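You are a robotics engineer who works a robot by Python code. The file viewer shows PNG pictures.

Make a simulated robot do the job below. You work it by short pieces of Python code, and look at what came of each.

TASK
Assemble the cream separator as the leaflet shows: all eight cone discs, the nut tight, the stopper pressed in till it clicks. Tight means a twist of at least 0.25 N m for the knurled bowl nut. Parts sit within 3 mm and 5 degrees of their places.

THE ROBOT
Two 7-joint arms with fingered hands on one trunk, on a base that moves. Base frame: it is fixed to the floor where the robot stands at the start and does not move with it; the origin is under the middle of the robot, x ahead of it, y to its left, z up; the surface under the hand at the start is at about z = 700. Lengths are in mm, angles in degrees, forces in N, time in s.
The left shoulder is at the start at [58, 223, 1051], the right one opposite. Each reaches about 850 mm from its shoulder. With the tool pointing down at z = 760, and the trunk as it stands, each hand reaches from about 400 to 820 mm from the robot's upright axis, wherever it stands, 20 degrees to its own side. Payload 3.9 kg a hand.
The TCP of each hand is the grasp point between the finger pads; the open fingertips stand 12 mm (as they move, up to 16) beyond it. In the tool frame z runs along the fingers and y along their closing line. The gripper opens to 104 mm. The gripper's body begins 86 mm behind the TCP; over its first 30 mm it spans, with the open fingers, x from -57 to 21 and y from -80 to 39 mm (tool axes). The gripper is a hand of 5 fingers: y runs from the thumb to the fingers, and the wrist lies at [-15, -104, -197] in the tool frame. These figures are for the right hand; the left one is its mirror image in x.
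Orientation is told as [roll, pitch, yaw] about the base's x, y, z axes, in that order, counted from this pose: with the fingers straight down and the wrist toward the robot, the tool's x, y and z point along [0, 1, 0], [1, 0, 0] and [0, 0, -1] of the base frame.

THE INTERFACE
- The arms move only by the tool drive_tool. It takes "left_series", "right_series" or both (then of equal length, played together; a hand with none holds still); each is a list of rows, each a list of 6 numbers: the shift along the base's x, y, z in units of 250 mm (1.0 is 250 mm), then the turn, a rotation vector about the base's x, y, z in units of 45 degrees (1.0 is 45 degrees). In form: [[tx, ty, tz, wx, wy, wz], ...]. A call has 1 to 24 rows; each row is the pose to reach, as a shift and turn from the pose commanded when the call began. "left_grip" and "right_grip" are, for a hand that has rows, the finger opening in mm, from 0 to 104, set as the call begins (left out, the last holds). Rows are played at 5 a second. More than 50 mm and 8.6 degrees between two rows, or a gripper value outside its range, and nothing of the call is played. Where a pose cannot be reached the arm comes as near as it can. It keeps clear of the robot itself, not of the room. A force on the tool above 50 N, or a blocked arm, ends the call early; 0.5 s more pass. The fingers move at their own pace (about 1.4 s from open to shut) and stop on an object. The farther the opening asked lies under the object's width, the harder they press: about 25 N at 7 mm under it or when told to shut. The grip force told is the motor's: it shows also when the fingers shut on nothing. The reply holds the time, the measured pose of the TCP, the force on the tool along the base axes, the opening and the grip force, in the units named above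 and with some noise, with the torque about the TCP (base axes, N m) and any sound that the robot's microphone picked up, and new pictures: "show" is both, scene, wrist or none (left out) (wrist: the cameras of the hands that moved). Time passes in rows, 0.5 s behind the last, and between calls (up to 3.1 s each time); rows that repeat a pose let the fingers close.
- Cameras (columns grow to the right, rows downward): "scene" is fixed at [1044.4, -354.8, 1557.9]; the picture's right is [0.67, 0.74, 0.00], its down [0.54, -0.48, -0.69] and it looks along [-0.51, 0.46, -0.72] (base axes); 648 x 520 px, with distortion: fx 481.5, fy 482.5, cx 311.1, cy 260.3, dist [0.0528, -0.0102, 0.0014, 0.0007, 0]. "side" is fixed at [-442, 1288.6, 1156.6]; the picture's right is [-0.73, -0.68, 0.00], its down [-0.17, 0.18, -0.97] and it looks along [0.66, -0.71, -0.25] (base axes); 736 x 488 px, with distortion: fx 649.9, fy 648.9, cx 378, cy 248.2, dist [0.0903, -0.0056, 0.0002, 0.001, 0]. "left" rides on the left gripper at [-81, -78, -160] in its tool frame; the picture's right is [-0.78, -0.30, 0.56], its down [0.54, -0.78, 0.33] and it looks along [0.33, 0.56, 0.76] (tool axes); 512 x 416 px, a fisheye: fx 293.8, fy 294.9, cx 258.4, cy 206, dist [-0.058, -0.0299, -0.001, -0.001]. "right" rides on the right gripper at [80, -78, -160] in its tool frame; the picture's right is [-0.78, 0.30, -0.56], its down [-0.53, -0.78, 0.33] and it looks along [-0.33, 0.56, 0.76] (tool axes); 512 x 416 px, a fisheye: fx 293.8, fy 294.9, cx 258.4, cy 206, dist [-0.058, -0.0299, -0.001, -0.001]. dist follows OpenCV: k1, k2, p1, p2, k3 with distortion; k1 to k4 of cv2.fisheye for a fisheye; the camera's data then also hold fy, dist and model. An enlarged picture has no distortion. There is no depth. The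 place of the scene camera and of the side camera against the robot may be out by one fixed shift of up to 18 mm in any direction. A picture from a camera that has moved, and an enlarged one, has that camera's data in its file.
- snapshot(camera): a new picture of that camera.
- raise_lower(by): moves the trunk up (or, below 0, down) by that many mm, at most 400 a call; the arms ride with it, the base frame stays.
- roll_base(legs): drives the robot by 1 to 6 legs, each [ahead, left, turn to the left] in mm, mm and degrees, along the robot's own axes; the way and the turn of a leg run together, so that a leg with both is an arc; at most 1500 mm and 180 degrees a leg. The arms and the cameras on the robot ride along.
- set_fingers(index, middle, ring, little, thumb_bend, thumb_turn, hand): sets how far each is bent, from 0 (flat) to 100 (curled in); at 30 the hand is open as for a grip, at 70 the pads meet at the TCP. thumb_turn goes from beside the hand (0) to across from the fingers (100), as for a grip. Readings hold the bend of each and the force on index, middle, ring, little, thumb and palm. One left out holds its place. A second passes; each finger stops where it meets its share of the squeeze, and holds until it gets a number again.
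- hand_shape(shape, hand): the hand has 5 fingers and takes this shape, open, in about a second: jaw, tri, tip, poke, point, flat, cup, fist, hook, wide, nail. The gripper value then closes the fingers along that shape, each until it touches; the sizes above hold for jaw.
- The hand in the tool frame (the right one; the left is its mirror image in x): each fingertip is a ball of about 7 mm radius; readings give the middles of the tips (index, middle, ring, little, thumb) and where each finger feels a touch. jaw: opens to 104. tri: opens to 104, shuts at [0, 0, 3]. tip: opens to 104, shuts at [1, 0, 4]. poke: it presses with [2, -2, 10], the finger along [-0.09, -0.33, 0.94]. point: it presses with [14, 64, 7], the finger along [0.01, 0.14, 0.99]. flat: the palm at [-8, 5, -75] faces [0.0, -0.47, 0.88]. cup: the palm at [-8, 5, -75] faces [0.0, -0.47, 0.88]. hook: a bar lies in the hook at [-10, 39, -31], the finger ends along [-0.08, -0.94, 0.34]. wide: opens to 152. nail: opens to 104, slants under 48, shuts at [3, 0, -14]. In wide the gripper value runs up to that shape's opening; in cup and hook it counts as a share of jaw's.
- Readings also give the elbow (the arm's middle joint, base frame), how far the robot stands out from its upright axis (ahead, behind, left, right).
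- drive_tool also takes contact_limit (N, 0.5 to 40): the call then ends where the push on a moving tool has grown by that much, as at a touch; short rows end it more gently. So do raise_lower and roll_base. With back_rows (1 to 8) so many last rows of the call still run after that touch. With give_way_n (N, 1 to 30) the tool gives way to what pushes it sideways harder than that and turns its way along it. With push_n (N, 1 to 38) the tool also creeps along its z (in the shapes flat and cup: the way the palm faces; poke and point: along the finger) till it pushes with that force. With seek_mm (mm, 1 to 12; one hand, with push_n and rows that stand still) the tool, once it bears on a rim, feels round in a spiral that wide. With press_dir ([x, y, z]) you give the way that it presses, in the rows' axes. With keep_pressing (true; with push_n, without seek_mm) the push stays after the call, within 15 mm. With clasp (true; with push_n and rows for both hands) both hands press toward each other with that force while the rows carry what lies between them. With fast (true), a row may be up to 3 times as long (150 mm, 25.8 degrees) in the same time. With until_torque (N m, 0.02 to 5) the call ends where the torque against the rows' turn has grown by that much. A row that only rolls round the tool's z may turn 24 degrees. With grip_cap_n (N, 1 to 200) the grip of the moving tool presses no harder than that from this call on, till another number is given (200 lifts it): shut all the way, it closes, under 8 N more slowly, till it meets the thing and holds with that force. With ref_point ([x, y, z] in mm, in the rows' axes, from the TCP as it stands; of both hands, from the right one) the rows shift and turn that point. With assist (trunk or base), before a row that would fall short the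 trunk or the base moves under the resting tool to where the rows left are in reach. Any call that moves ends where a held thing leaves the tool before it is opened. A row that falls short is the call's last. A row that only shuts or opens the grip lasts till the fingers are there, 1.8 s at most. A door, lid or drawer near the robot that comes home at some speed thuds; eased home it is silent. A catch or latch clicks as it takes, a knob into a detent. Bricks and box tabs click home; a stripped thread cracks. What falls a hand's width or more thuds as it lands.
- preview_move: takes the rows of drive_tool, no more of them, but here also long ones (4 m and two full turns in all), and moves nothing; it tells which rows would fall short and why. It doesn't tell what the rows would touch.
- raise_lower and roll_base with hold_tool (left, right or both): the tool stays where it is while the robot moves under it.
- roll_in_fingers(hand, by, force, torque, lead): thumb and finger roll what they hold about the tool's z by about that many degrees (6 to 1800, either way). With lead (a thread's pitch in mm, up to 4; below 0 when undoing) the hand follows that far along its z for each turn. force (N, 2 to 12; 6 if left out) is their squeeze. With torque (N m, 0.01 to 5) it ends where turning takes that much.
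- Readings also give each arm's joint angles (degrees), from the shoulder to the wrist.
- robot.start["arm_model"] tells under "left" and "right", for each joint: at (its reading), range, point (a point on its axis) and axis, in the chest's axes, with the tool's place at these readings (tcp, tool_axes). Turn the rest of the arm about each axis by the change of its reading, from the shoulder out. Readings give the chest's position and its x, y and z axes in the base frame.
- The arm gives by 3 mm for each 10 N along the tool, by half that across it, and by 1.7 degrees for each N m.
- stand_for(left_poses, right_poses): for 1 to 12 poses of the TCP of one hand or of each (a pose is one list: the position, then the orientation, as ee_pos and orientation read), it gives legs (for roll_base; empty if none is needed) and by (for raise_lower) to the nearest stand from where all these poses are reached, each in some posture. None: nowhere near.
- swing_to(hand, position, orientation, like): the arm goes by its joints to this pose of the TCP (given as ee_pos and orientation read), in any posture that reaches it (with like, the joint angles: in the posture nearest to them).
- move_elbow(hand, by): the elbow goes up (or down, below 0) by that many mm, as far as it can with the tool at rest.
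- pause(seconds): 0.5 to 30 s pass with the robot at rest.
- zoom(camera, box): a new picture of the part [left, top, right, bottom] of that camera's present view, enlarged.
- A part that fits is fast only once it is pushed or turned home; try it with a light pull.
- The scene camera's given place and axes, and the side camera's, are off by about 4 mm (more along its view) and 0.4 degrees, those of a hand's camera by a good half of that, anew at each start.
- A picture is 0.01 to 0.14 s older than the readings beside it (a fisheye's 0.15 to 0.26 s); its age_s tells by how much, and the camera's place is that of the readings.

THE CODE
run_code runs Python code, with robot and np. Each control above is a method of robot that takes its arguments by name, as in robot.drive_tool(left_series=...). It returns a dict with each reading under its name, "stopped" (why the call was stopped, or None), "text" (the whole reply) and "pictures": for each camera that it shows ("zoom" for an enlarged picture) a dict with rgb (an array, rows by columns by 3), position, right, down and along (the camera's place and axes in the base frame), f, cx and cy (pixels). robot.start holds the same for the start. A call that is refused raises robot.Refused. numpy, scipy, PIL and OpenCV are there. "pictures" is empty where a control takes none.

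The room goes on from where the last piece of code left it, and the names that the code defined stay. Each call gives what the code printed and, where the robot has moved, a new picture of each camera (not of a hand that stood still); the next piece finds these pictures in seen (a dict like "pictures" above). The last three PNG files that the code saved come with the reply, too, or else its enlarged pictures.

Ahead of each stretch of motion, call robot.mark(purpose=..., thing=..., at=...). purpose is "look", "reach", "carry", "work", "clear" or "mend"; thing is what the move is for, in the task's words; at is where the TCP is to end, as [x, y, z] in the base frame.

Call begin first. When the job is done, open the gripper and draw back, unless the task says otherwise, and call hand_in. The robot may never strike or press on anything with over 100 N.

Request:
begin()

```text
The code runs in /workdir/runs/start0.
time: 0.0
left_ee_pos: [377.4, 477.1, 1092.6]
left_orientation: [-0.2, 0.1, -0.1]
left_force: [0.0, -1.0, -0.9]
left_wrist_torque: [-0.01, 0.0, 0.0]
left_grip_width: 103.5
left_finger_force: 0.0
left_shape: jaw
left_bend: [30.0, 30.0, 30.0, 30.0, 30.0, 97.0]
left_finger forces: [0.1, 0.0, 0.0, 0.0, 0.0, 0.0]
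left_fingertips: [[-6.0, 57.9, 3.3], [10.7, 59.0, 4.1], [29.1, 60.5, -0.6], [42.6, 56.9, -18.9], [0.9, -59.1, 1.2]]
left_joint angles: [27.6, 91.7, 29.2, 104.4, 94.1, -99.5, 15.4]
left_elbow: [69.1, 550.6, 1074.5]
right_ee_pos: [430.3, 75.7, 1027.2]
right_orientation: [-0.1, 0.1, 0.0]
right_force: [-0.1, 0.6, -0.6]
right_wrist_torque: [0.0, 0.04, 0.03]
right_grip_width: 103.8
right_finger_force: 0.0
right_shape: jaw
right_bend: [30.0, 30.0, 30.0, 30.0, 30.0, 97.0]
right_finger forces: [0.0, 0.0, 0.1, 0.0, 0.0, 0.0]
right_fingertips: [[5.9, 57.9, 2.7], [-11.1, 59.3, 4.5], [-28.8, 58.8, 0.1], [-43.1, 56.7, -20.4], [0.0, -58.7, 1.9]]
right_joint angles: [117.1, 4.9, -74.4, 102.5, -106.7, 107.0, -87.6]
right_elbow: [370.2, -230.5, 1154.6]
trunk travel left (down, up): [-175.0, 216.0]
robot x, y, heading: [-1.6, -0.2, 0.2]
stands out: [506.0, 424.0, 612.0, 293.0]
chest position: [19.0, 2.2, 1055.9]
chest axes: [[0.9859, -0.0004, -0.1676], [0.0, 1.0, -0.0025], [0.1676, 0.0024, 0.9859]]
at 0 s; pictures: scene, right, left, side
```

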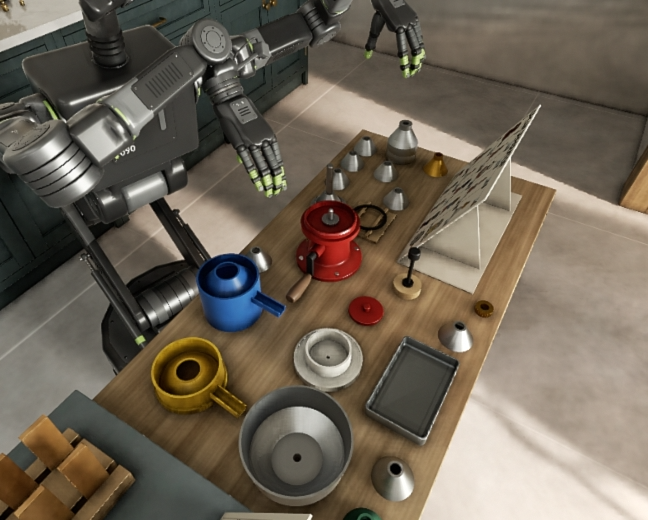

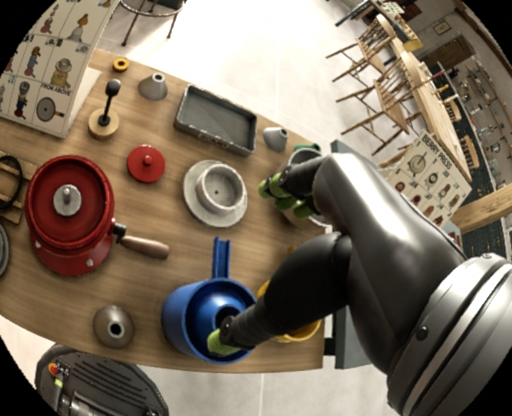

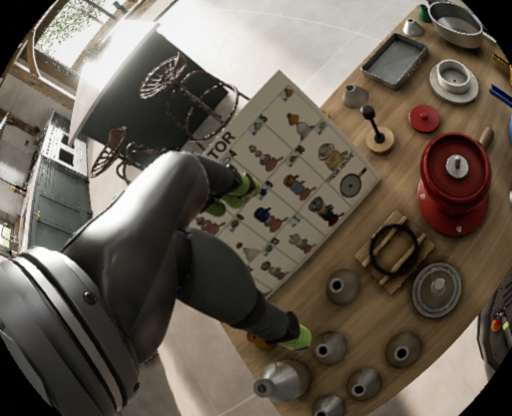

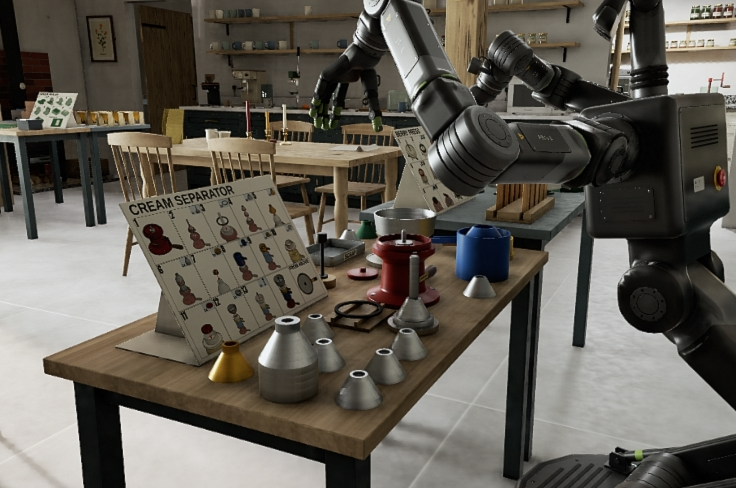

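```python
from PIL import Image
import cv2, json
def save(p,name,scale=1):
    im=Image.fromarray(p['rgb'] if isinstance(p,dict) else p)
    if scale!=1: im=im.resize((int(im.width*scale),int(im.height*scale)),Image.LANCZOS)
    im.save(name)
def Z(cam,box,name=None):
    r=robot.zoom(camera=cam,box=box)
    p=r['pictures']['zoom']
    if name: save(p,name)
    return p
a=Z('side',[110,165,340,375],'a.png')
b=Z('left',[180,60,390,310],'b.png')
print(a['rgb'].shape,{k:v for k,v in a.items() if k!='rgb'})
print(robot.start.keys())
print(robot.start['arm_model'])
for c,p in robot.start['pictures'].items(): print(c,{k:v for k,v in p.items() if k!='rgb'})
```

```text
(486, 736, 3) {'position': array([-442. , 1288.6, 1156.6]), 'right': array([-0.7297, -0.6838,  0.    ]), 'down': array([-0.1701,  0.1815, -0.9686]), 'along': array([ 0.6623, -0.7067, -0.2488]), 'f': 1507.7, 'cx': 718.5, 'cy': 192.9, 'age_s': 0.039}
dict_keys(['stopped', 'text', 'time', 'left_ee_pos', 'left_orientation', 'left_force', 'left_wrist_torque', 'left_grip_width', 'left_finger_force', 'left_shape', 'left_bend', 'left_finger forces', 'left_fingertips', 'left_joint angles', 'left_elbow', 'right_ee_pos', 'right_orientation', 'right_force', 'right_wrist_torque', 'right_grip_width', 'right_finger_force', 'right_shape', 'right_bend', 'right_finger forces', 'right_fingertips', 'right_joint angles', 'right_elbow', 'trunk travel left (down, up)', 'robot x, y, heading', 'stands out', 'chest position', 'chest axes', 'pictures', 'arm_model'])
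{'left': {'at': [27.63, 91.71, 29.23, 104.41, 94.11, -99.54, 15.4], 'range': [[-66.0, 170.0], [-23.0, 147.0], [-147.0, 147.0], [2.0, 144.0], [-164.0, 164.0], [-115.0, 115.0], [-172.0, 172.0]], 'point': [[38.7, 150.9, 0.9], [38.7, 220.5, 1.0], [37.3, 318.7, 3.9], [44.9, 547.6, 27.2], [98.9, 541.2, 109.8], [208.4, 486.8, 275.1], [248.3, 487.0, 237.4]], 'axis': [[0.0004, -1.0, -0.0024], [0.8855, -0.0008, 0.4646], [0.0143, -0.9995, -0.0289], [0.8377, 0.0278, -0.5454], [-0.5323, 0.2646, -0.8041], [-0.1817, -0.9635, -0.1968], [-0.7271, -0.0031, 0.6865]], 'slides': [False, False, False, False, False, False, False], 'tcp': [344.4, 472.6, 98.1], 'tool_axes': [[-0.0006, 1.0, 0.0039], [0.9859, -0.0001, 0.1676], [0.1676, 0.0039, -0.9859]]}, 'right': {'at': [117.15, 4.94, -74.37, 102.49, -106.67, 106.96, -87.6], 'range': [[-66.0, 170.0], [-23.0, 147.0], [-147.0, 147.0], [2.0, 144.0], [-164.0, 164.0], [-115.0, 115.0], [-172.0, 172.0]], 'point': [[38.9, -156.1, 0.1], [38.9, -225.6, -0.1], [126.0, -234.2, 44.7], [328.2, -234.9, 154.7], [322.0, -140.1, 181.7], [272.6, 56.3, 217.6], [312.6, 56.4, 179.9]], 'axis': [[0.0004, -1.0, -0.0024], [0.4572, 0.0024, -0.8894], [0.8861, -0.0868, 0.4553], [-0.4608, -0.2707, 0.8452], [-0.2404, 0.9548, 0.1748], [-0.6862, -0.0398, -0.7263], [0.7268, 0.0032, -0.6869]], 'slides': [False, False, False, False, False, False, False], 'tcp': [408.5, 72.1, 40.7], 'tool_axes': [[-0.0009, 1.0, 0.0037], [0.9859, 0.0002, 0.1671], [0.1671, 0.0038, -0.9859]]}}
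scene {'position': array([1044.4, -354.8, 1557.9]), 'right': array([0.6702, 0.7422, 0.    ]), 'down': array([ 0.5359, -0.4839, -0.6918]), 'along': array([-0.5134,  0.4637, -0.7221]), 'f': 481.5, 'cx': 311.1, 'cy': 260.3, 'fy': 482.5, 'dist': array([ 0.0528, -0.0102,  0.0014,  0.0007,  0.    ]), 'model': 'radial', 'age_s': 0.038}
right {'position': array([ 352.3,  158.7, 1186.6]), 'right': array([ 0.2985, -0.7751,  0.5568]), 'down': array([-0.776 , -0.5368, -0.3311]), 'along': array([ 0.5556, -0.3332, -0.7617]), 'f': 293.8, 'cx': 258.4, 'cy': 206.0, 'fy': 294.9, 'dist': array([-0.058 , -0.0299, -0.001 , -0.001 ]), 'model': 'fisheye', 'age_s': 0.222}
left {'position': array([ 297.4,  398.4, 1252.7]), 'right': array([-0.2966, -0.7769, -0.5554]), 'down': array([-0.7774,  0.5341, -0.3321]), 'along': array([ 0.5546,  0.3333, -0.7624]), 'f': 293.8, 'cx': 258.4, 'cy': 206.0, 'fy': 294.9, 'dist': array([-0.058 , -0.0299, -0.001 , -0.001 ]), 'model': 'fisheye', 'age_s': 0.233}
side {'position': array([-442. , 1288.6, 1156.6]), 'right': array([-0.7297, -0.6838,  0.    ]), 'down': array([-0.1701,  0.1815, -0.9686]), 'along': array([ 0.6623, -0.7067, -0.2488]), 'f': 649.9, 'cx': 378.0, 'cy': 248.2, 'fy': 648.9, 'dist': array([ 0.0903, -0.0056,  0.0002,  0.001 ,  0.    ]), 'model': 'radial', 'age_s': 0.039}
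at 0 s; pictures: a.png, b.png
```

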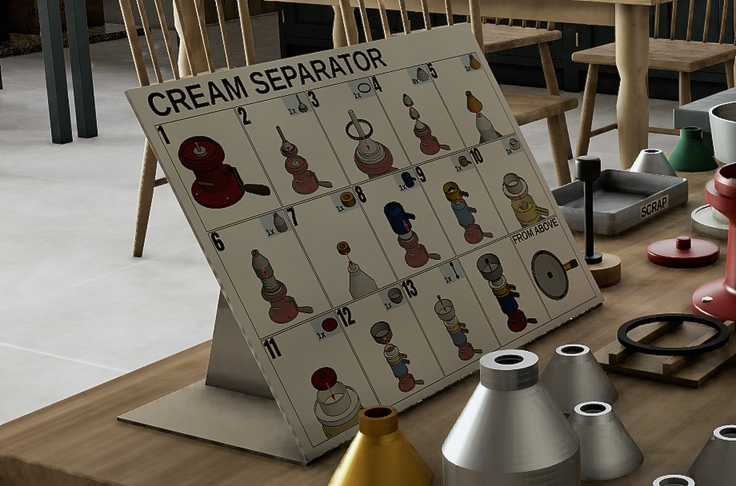

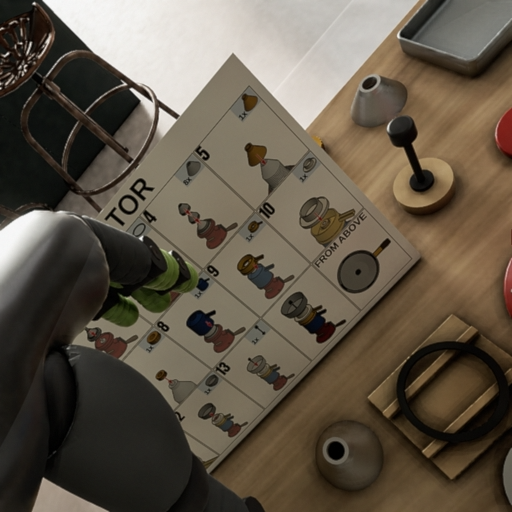

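```python
Z('side',[125,200,225,290],'a.png')
Z('side',[200,180,300,270],'b.png')
Z('side',[170,270,270,360],'c.png')
```

```text
at 0 s; pictures: a.png, b.png, c.png
```

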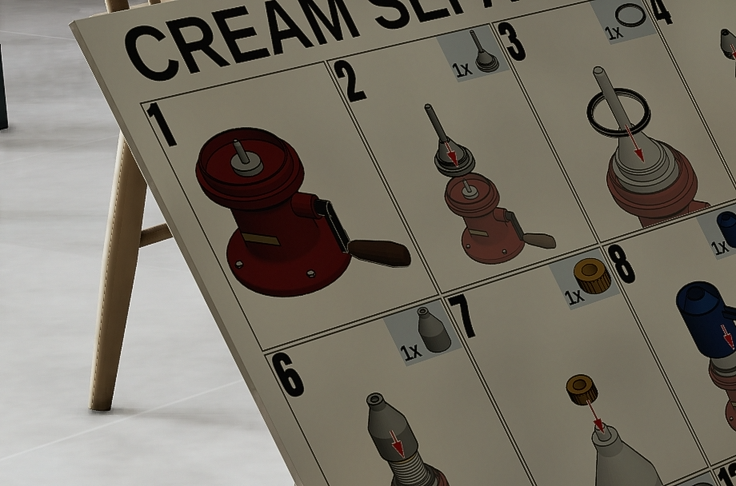

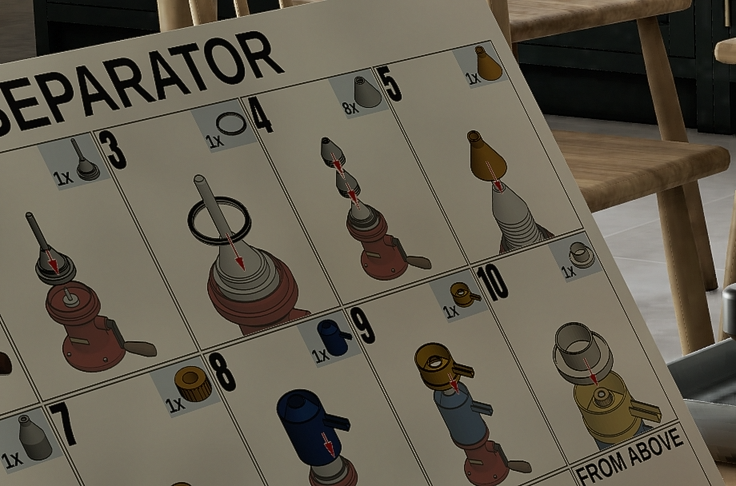

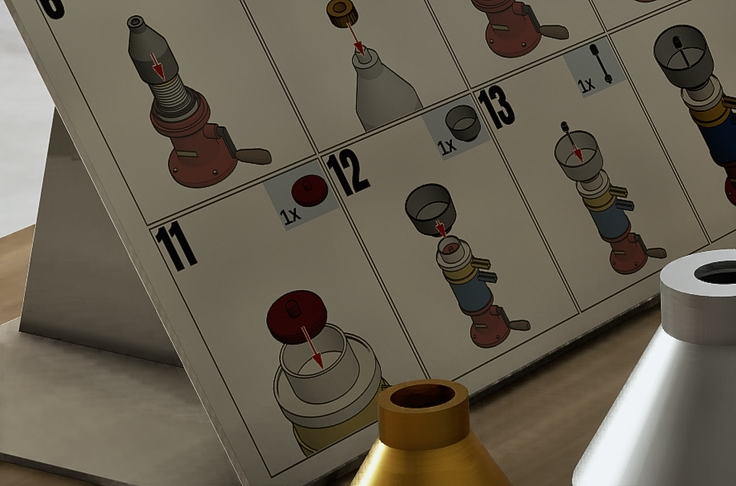

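```python
Z('side',[250,230,335,320],'a.png')
p=Z('left',[300,130,385,215]); save(np.rot90(p['rgb'],0).copy(),'b.png',1.6)
p=Z('left',[240,160,350,270]); save(p,'c.png',1.6)
```

```text
at 0 s; pictures: a.png, b.png, c.png
```

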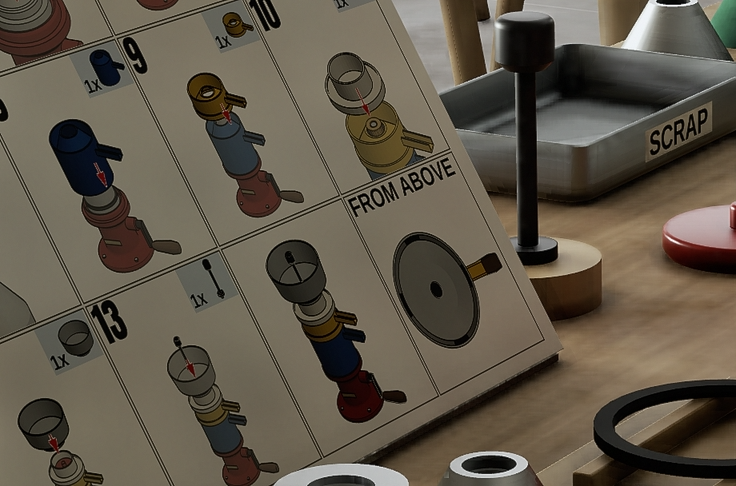

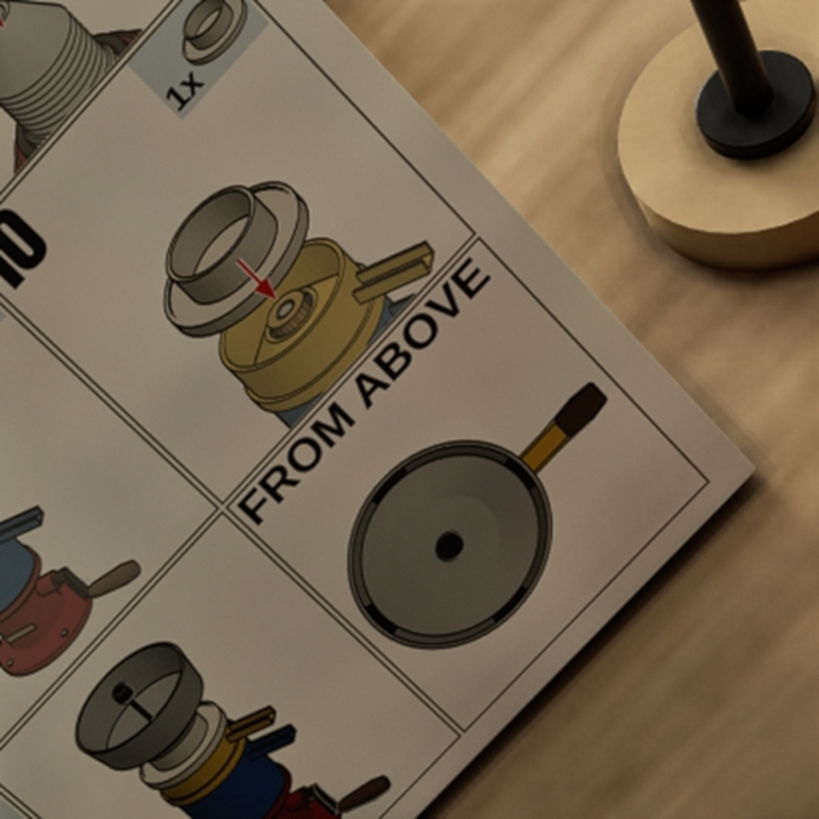

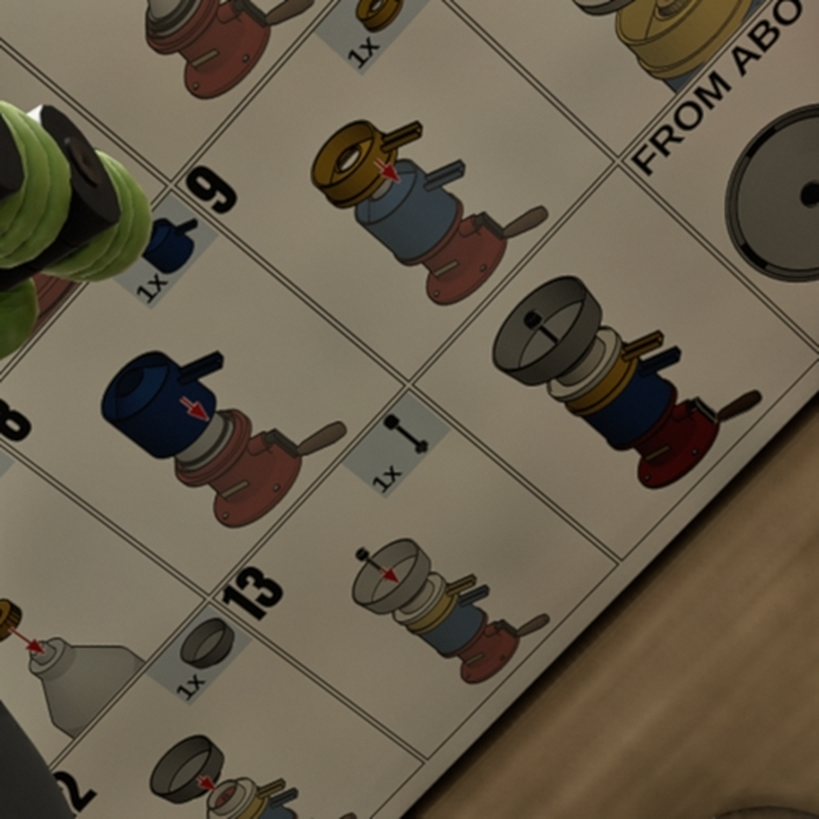

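```python
p=Z('scene',[290,105,460,245]); save(p,'a.png',1.6)
p=Z('scene',[180,180,400,350]); save(p,'b.png',1.6)
p=Z('scene',[270,230,520,430]); save(p,'c.png',1.6)
```

```text
at 0 s; pictures: a.png, b.png, c.png
```

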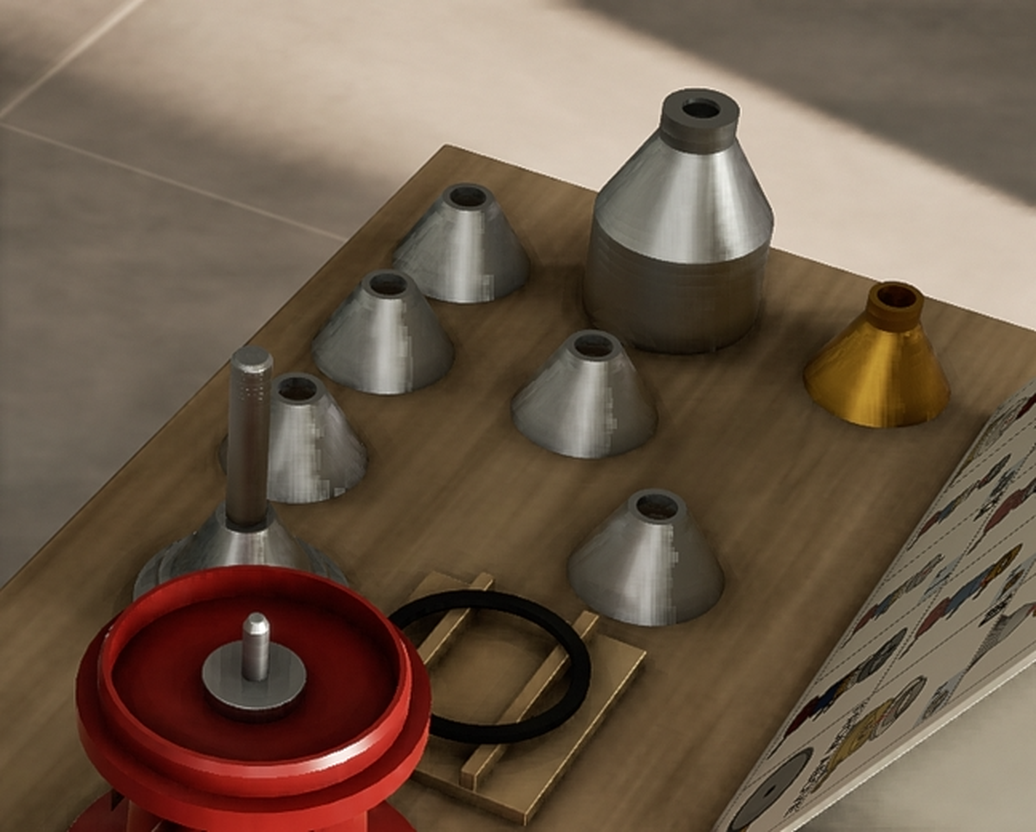

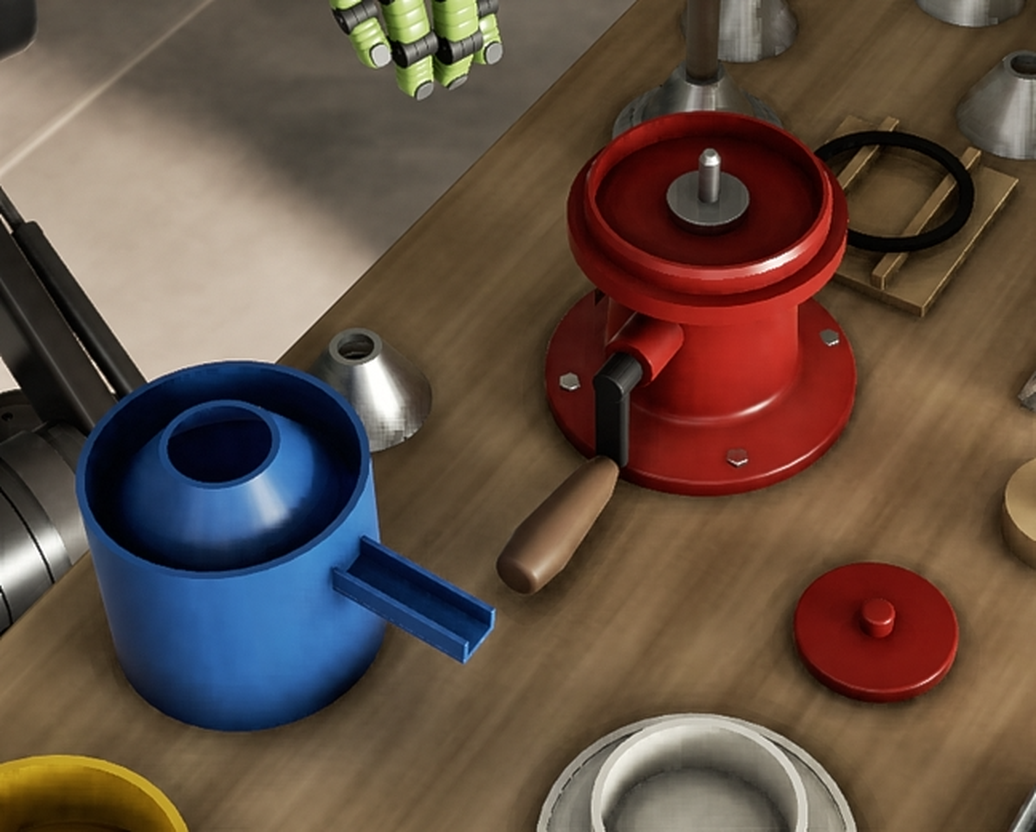

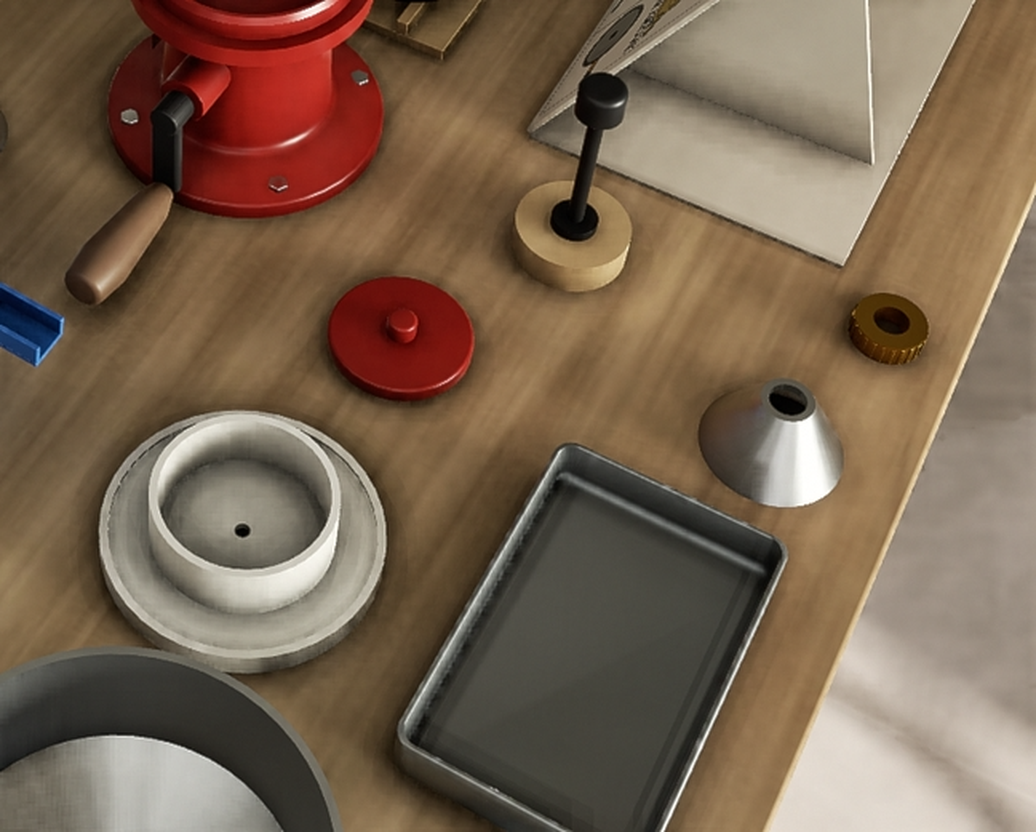

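```python
p=Z('scene',[130,320,430,520]); save(p,'a.png',1.6)
p=Z('side',[195,280,445,420]); save(p,'b.png',1.6)
p=Z('side',[300,195,540,345]); save(p,'c.png',1.6)
```

```text
at 0 s; pictures: a.png, b.png, c.png
```

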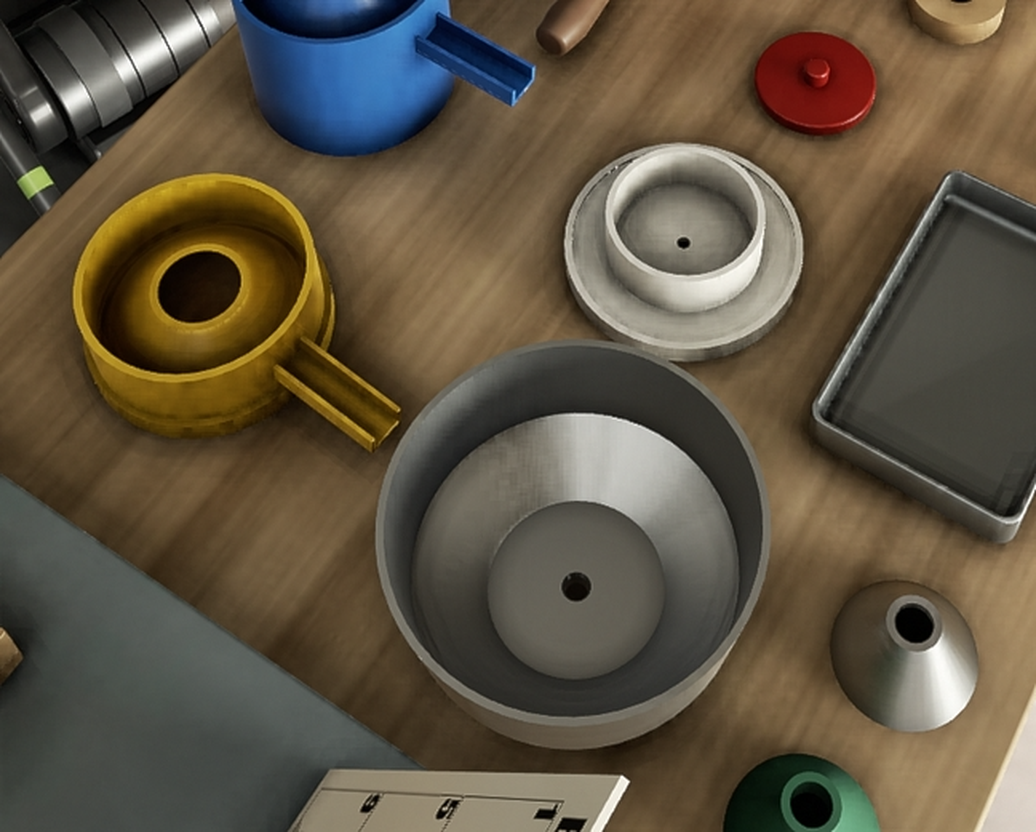

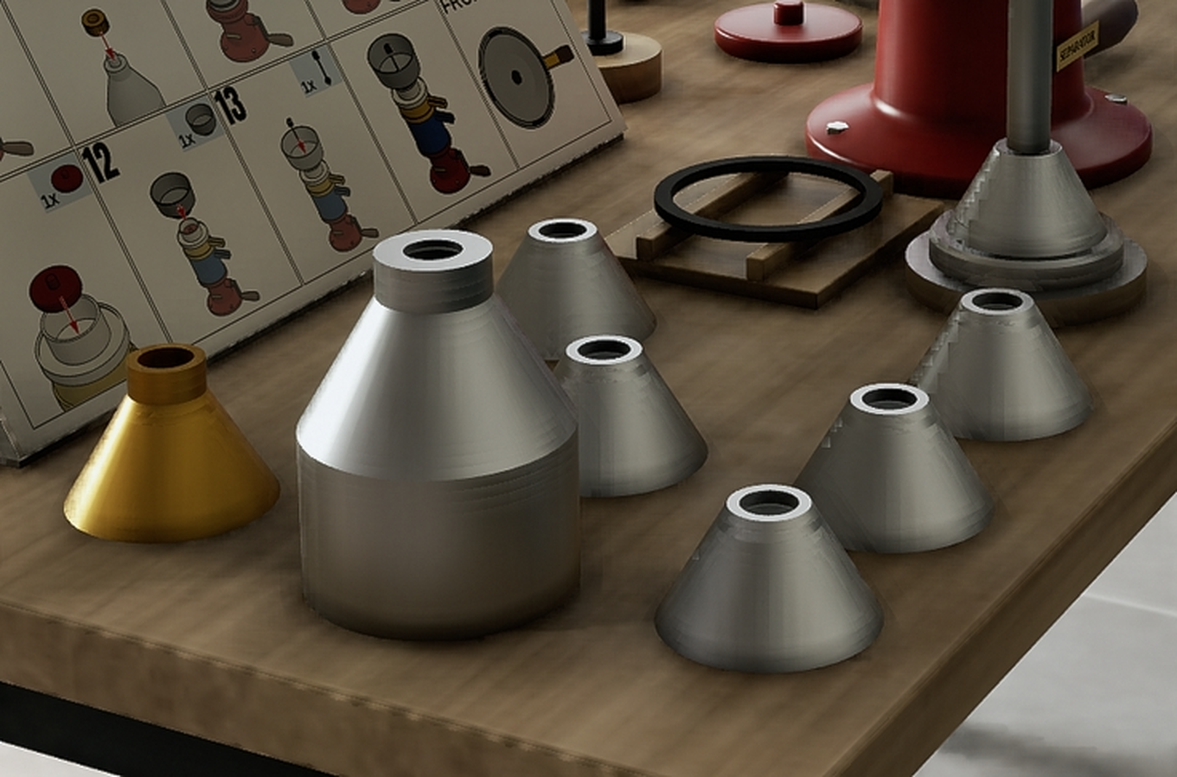

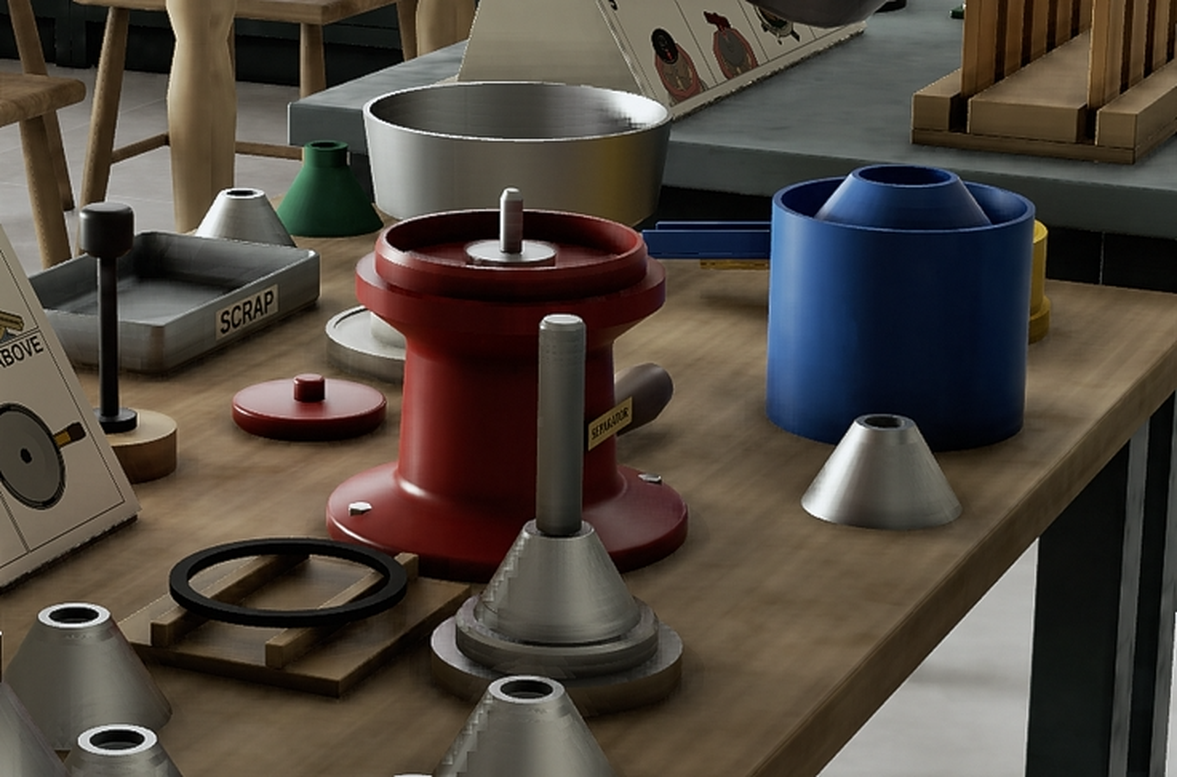

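```python
from scipy.optimize import least_squares
from scipy.spatial.transform import Rotation as Rot
from scipy import ndimage as ndi
def camR(p): 
    R=np.array([p['right'],p['down'],p['along']],float)
    u,s,vt=np.linalg.svd(R); return u@vt
def proj(p,X):
    X=np.atleast_2d(np.array(X,float)); Xc=(X-np.array(p['position']))@camR(p).T
    f=p['f']; fy=p.get('fy',f); m=p.get('model')
    if m=='fisheye':
        r=np.hypot(Xc[:,0],Xc[:,1]); th=np.arctan2(r,Xc[:,2]); k=p['dist']
        td=th*(1+k[0]*th**2+k[1]*th**4+k[2]*th**6+k[3]*th**8)
        x=Xc[:,0]/np.maximum(r,1e-9)*td; y=Xc[:,1]/np.maximum(r,1e-9)*td
    else:
        x=Xc[:,0]/Xc[:,2]; y=Xc[:,1]/Xc[:,2]
        if m=='radial':
            k1,k2,p1,p2,k3=p['dist']; r2=x*x+y*y; d=1+k1*r2+k2*r2**2+k3*r2**3
            x,y=x*d+2*p1*x*y+p2*(r2+2*x*x), y*d+p1*(r2+2*y*y)+2*p2*x*y
    return np.c_[f*x+p['cx'],fy*y+p['cy']]
def ray(p,uv):
    uv=np.array(uv,float); f=p['f']; fy=p.get('fy',f); m=p.get('model')
    K=np.array([[f,0,p['cx']],[0,fy,p['cy']],[0,0,1]])
    if m=='fisheye':
        x=(uv[0]-p['cx'])/f; y=(uv[1]-p['cy'])/fy; td=np.hypot(x,y); k=p['dist']; th=td
        for i in range(50): th=td/(1+k[0]*th**2+k[1]*th**4+k[2]*th**6+k[3]*th**8)
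        d=np.array([x/max(td,1e-9)*np.sin(th),y/max(td,1e-9)*np.sin(th),np.cos(th)])
    elif m=='radial':
        q=cv2.undistortPoints(uv.reshape(1,1,2),K,np.array(p['dist'])).ravel(); d=np.array([q[0],q[1],1])
    else: d=np.array([(uv[0]-p['cx'])/f,(uv[1]-p['cy'])/fy,1])
    d=camR(p).T@d; return d/np.linalg.norm(d)
def onz(p,uv,z):
    d=ray(p,uv); o=np.array(p['position']); return o+d*(z-o[2])/d[2]
def tri(obs):
    A=np.zeros((3,3)); b=np.zeros(3)
    for p,uv in obs:
        d=ray(p,uv); M=np.eye(3)-np.outer(d,d); A+=M; b+=M@np.array(p['position'])
    X=np.linalg.solve(A,b)
    res=[np.linalg.norm(np.cross(X-np.array(p['position']),ray(p,uv))) for p,uv in obs]
    return X,np.round(res,1)
np.set_printoptions(precision=1,suppress=True,linewidth=160)
S0=robot.start['pictures']
pts={'spindle':dict(scene=(332,210.5),side=(404,230.5),left=(456,158),right=(67,188)),
'basetop':dict(scene=(331,166),side=(414,256),left=(440,284)),
'hood':dict(scene=(405.5,123),side=(288,319),left=(261,388)),
'd_blue':dict(scene=(255,250),side=(481,277),right=(116,329)),
'stopper':dict(scene=(415,250),side=(322,235),left=(366,109),right=(114,84)),
'float':dict(scene=(366,306),side=(363,268),left=(424,115),right=(148,158)),
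'd_nut':dict(scene=(460,325),left=(350,89),right=(158,77)),
'd_tank':dict(scene=(396,468),side=(349,231),left=(409,21),right=(282,132))}
for k,v in pts.items():
    print(k,*tri([(S0[c],uv) for c,uv in v.items()]))
```

```text
spindle [456.9 247.2 845.9] [5.5 2.7 2.  6.2]
basetop [320.4 370.5 835.7] [2.5 3.2 0.8]
hood [285.9 708.8 810.4] [3.9 0.5 3.5]
d_blue [345.8 102.5 730.4] [7.4 4.7 2.8]
stopper [650.8 311.4 819.2] [5.8 6.  4.6 6. ]
float [635.9 189.7 714.7] [8.3 4.1 2.4 8.1]
d_nut [806.6 286.5 735.2] [6.2 0.4 5.9]
d_tank [912.9 -32.5 729.1] [9.  5.  4.9 5.8]
at 0 s; pictures: none, as the robot has not moved
```

```python
def zoomAt(cam,X,size,full=None):
    full=full or CUR[cam]
    uv=proj(full,X)[0]; d=np.linalg.norm(np.array(X)-full['position'])
    H,W=full['rgb'].shape[:2]
    h=size/d*full['f']/2
    w=h*(W/H if cam in('scene','side') else 1)
    box=[max(0,uv[0]-w),max(0,uv[1]-h),min(W,uv[0]+w),min(H,uv[1]+h)]
    box=[int(round(b)) for b in box]
    p=robot.zoom(camera=cam,box=box)['pictures']['zoom']; p['cam']=cam
    return p
CUR=dict(S0)
def montage(ps,name,cols=2,h=520,gam=1.0):
    ims=[]
    for p in ps:
        a=p['rgb'] if isinstance(p,dict) else p
        if gam!=1: a=(255*(a/255.)**gam).astype(np.uint8)
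        ims.append(cv2.resize(a,(int(a.shape[1]*h/a.shape[0]),h),interpolation=cv2.INTER_CUBIC))
    rows=[np.hstack(ims[i:i+cols]) for i in range(0,len(ims),cols)]
    W=max(r.shape[1] for r in rows)
    rows=[np.pad(r,((0,0),(0,W-r.shape[1]),(0,0))) for r in rows]
    Image.fromarray(np.vstack(rows)).save(name)
ZS={}
def grab(name,X,size,cams=('scene','side','left','right')):
    ZS[name]={}
    for c in cams:
        try: ZS[name][c]=zoomAt(c,X,size)
        except Exception as e: print(name,c,e)
    return list(ZS[name].values())
montage(grab('housing',[457,247,780],220),'a.png',gam=0.75)
montage(grab('base',[320,370,765],190,('scene','side','left')),'b.png',gam=0.75)
montage(grab('ring',[450,420,720],170),'c.png',gam=0.75)
for c,p in ZS['housing'].items(): print(c,p['rgb'].shape,{k:v for k,v in p.items() if k!='rgb'})
```

```text
scene (520, 648, 3) {'position': array([1044.4, -354.8, 1557.9]), 'right': array([0.7, 0.7, 0. ]), 'down': array([ 0.5, -0.5, -0.7]), 'along': array([-0.5,  0.5, -0.7]), 'f': 2700.1, 'cx': 198.7, 'cy': 420.8, 'age_s': 0.038, 'cam': 'scene'}
side (486, 736, 3) {'position': array([-442. , 1288.6, 1156.6]), 'right': array([-0.7, -0.7,  0. ]), 'down': array([-0.2,  0.2, -1. ]), 'along': array([ 0.7, -0.7, -0.2]), 'f': 3127.5, 'cx': 245.8, 'cy': 193.4, 'age_s': 0.039, 'cam': 'side'}
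left (512, 512, 3) {'position': array([ 297.4,  398.4, 1252.7]), 'right': array([-0.3, -0.8, -0.6]), 'down': array([-0.8,  0.5, -0.3]), 'along': array([ 0.6,  0.3, -0.8]), 'f': 515.9, 'cx': -259.8, 'cy': 345.2, 'age_s': 0.233, 'cam': 'left'}
right (512, 512, 3) {'position': array([ 352.3,  158.7, 1186.6]), 'right': array([ 0.3, -0.8,  0.6]), 'down': array([-0.8, -0.5, -0.3]), 'along': array([ 0.6, -0.3, -0.8]), 'f': 452.9, 'cx': 697.8, 'cy': 241.8, 'age_s': 0.222, 'cam': 'right'}
at 0 s; pictures: a.png, b.png, c.png
```

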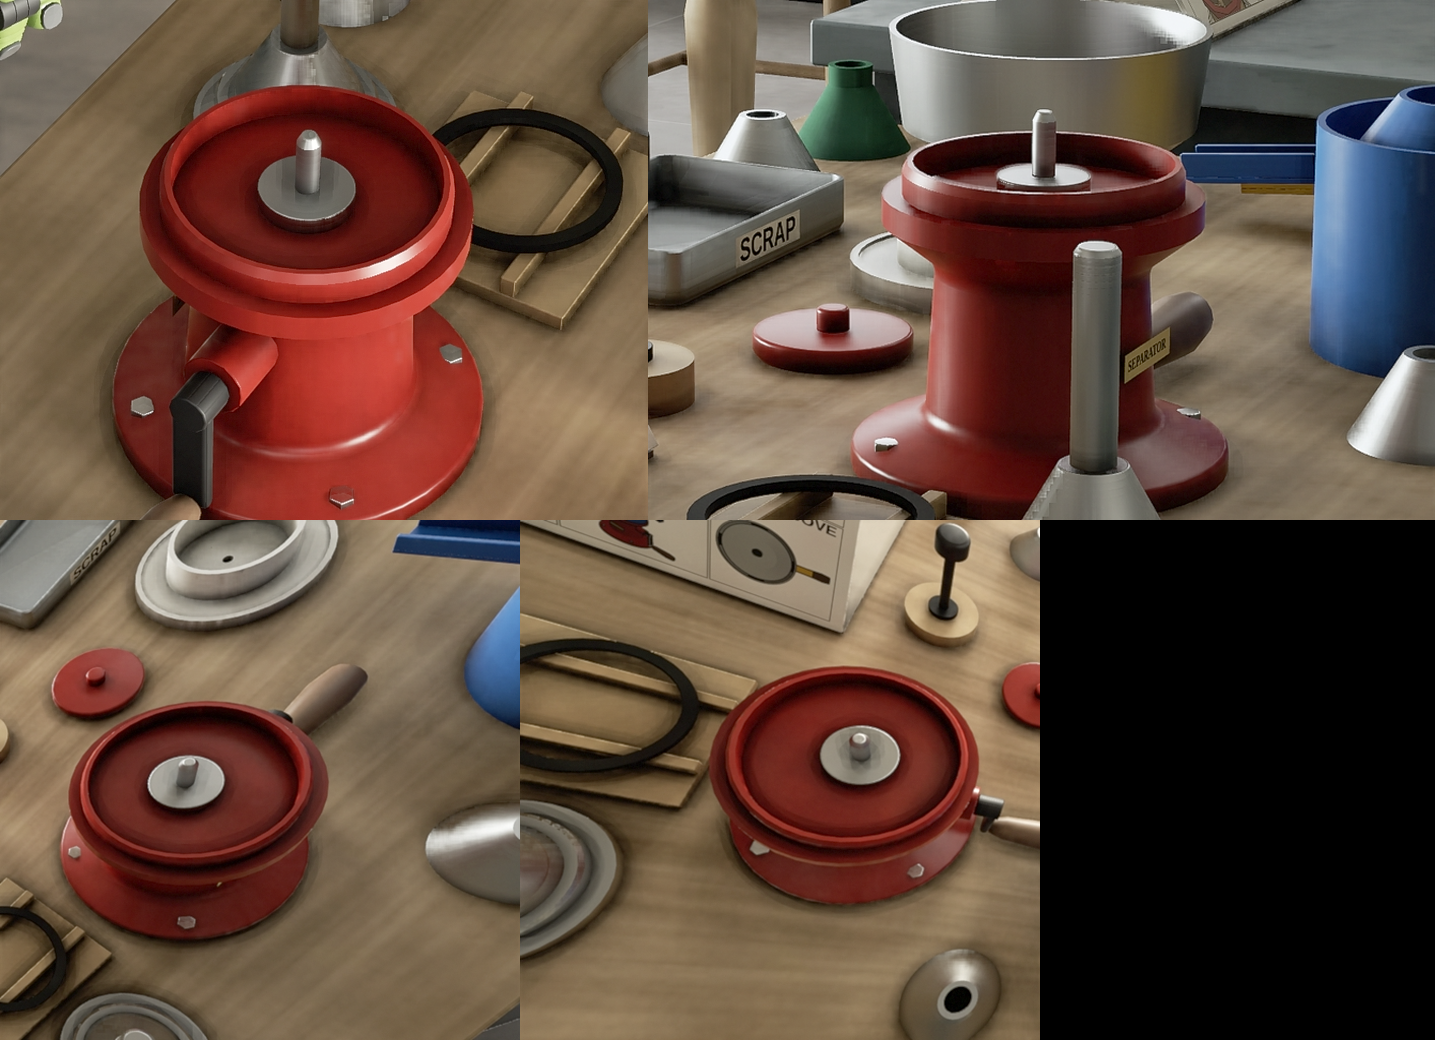

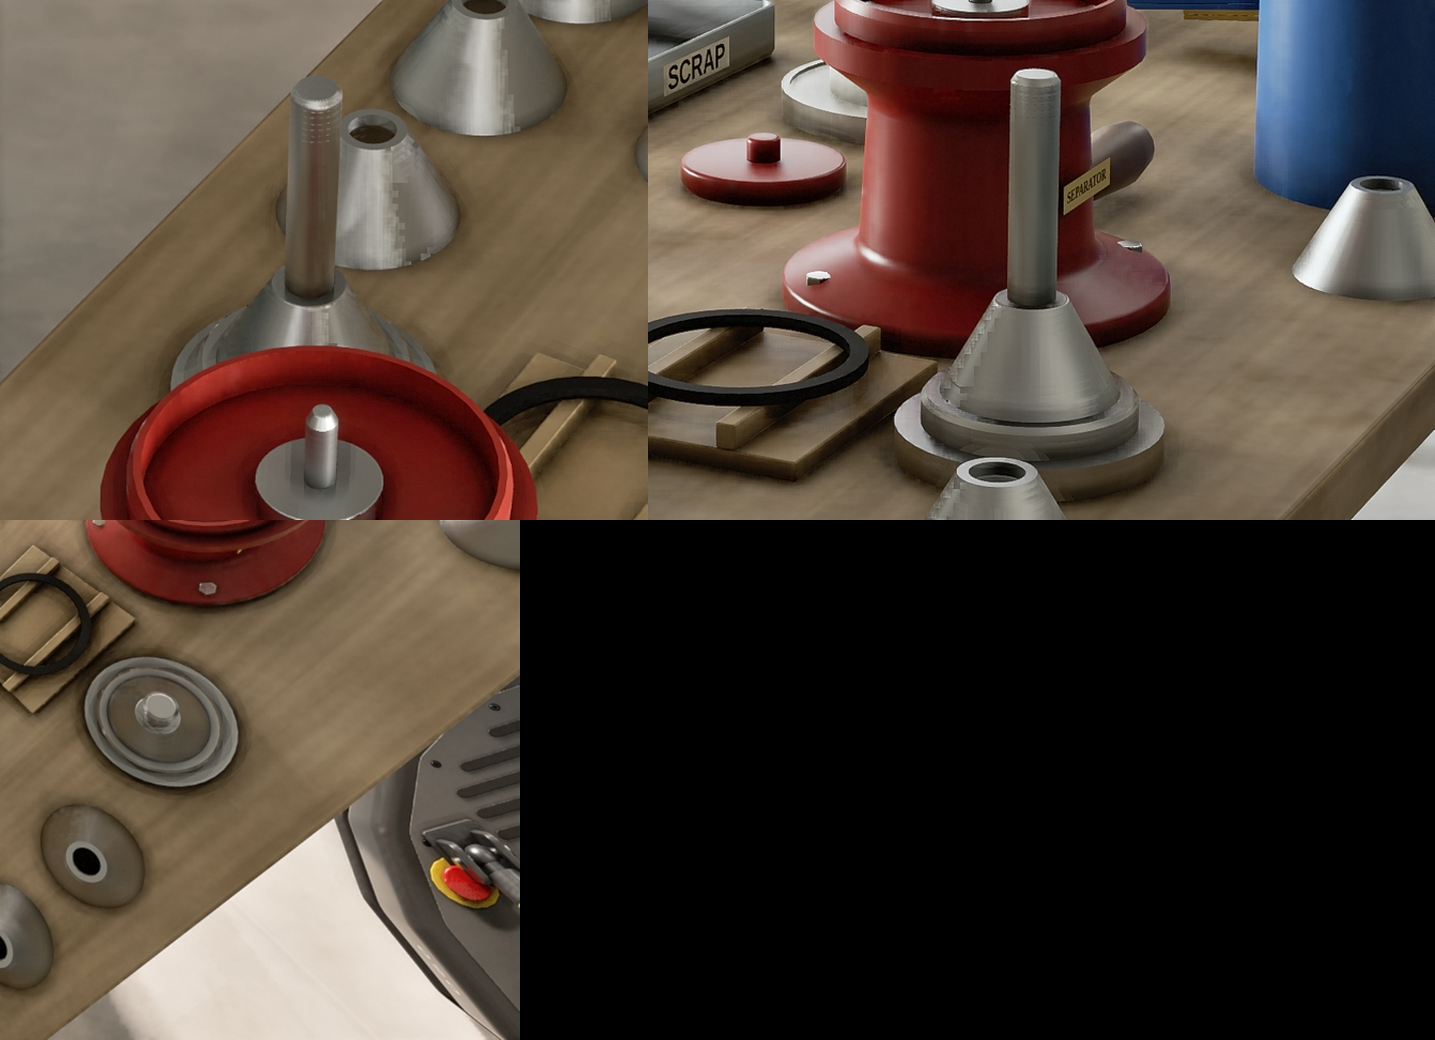

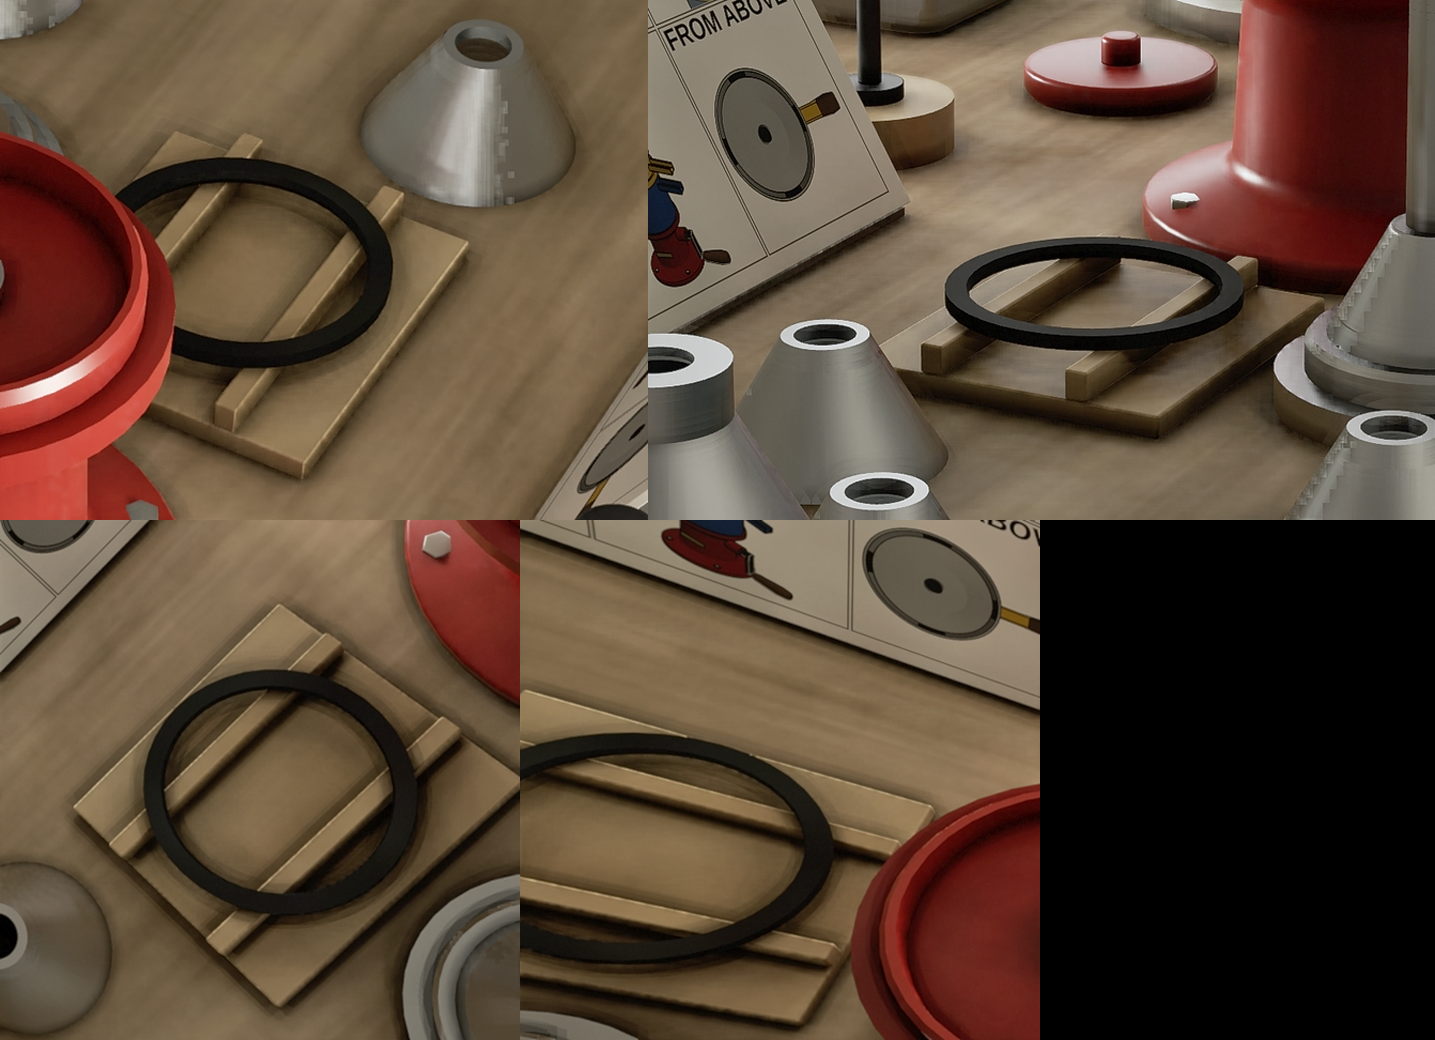

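```python
def rect(p,c,half,res=8):
    n=int(2*half*res)+1; g=(np.arange(n)-(n-1)/2)/res
    # image: columns -> -y, rows -> -x  (as seen from robot, above)
    YY,XX=np.meshgrid(c[1]-g,c[0]-g)
    uv=proj(p,np.c_[XX.ravel(),YY.ravel(),np.full(XX.size,c[2])]).reshape(n,n,2).astype(np.float32)
    return cv2.remap(p['rgb'],uv[...,0],uv[...,1],cv2.INTER_CUBIC)
pts2={'d1':dict(scene=(366.5,137),side=(359,374),left=(381,411)),
'd2':dict(scene=(353.5,153),side=(384.5,352),left=(357,391)),
'd3':dict(scene=(339,170),side=(408,331),left=(403,351)),
'd4':dict(scene=(388,163),side=(323.5,342),left=(323,351)),
'd5':dict(scene=(398,190),side=(315,317),left=(337,286)),
'brass':dict(scene=(438,155),side=(230.5,344)),
'nut':dict(scene=(485,307),right=(121,64))}
for k,v in pts2.items():
    print(k,*tri([(S0[c],uv) for c,uv in v.items()]), onz(S0['scene'],v['scene'],738), onz(S0['side'],v['side'],738) if 'side' in v else '')
p=Z('left',[230,240,470,416]); save(p,'a.png',2)
```

```text
d1 [186.3 605.7 734.4] [37.9 40.8 70.6] [183.5 654.6 738. ] [182.9 662.7 738. ]
d2 [214.1 571.3 733.9] [3.6 1.5 2.3] [217.4 562.7 738. ] [209.7 578.1 738. ]
d3 [250.  471.7 734.2] [3.2 2.5 2.5] [249.3 471.  738. ] [240.8 484.2 738. ]
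d4 [318.5 607.6 733.2] [2.5 2.  0.7] [320.7 600.4 738. ] [311.1 616.9 738. ]
d5 [421.9 534.6 731.9] [3.8 2.5 1.8] [423.4 525.9 738. ] [409.9 548.2 738. ]
brass [399.3 734.  744.6] [2.8 2.8] [393.1 739.4 738. ] [416.9 725.5 738. ]
nut [805.2 389.9 707.1] [5.8 5.8] [813.6 355.7 738. ]
at 0 s; pictures: a.png
```

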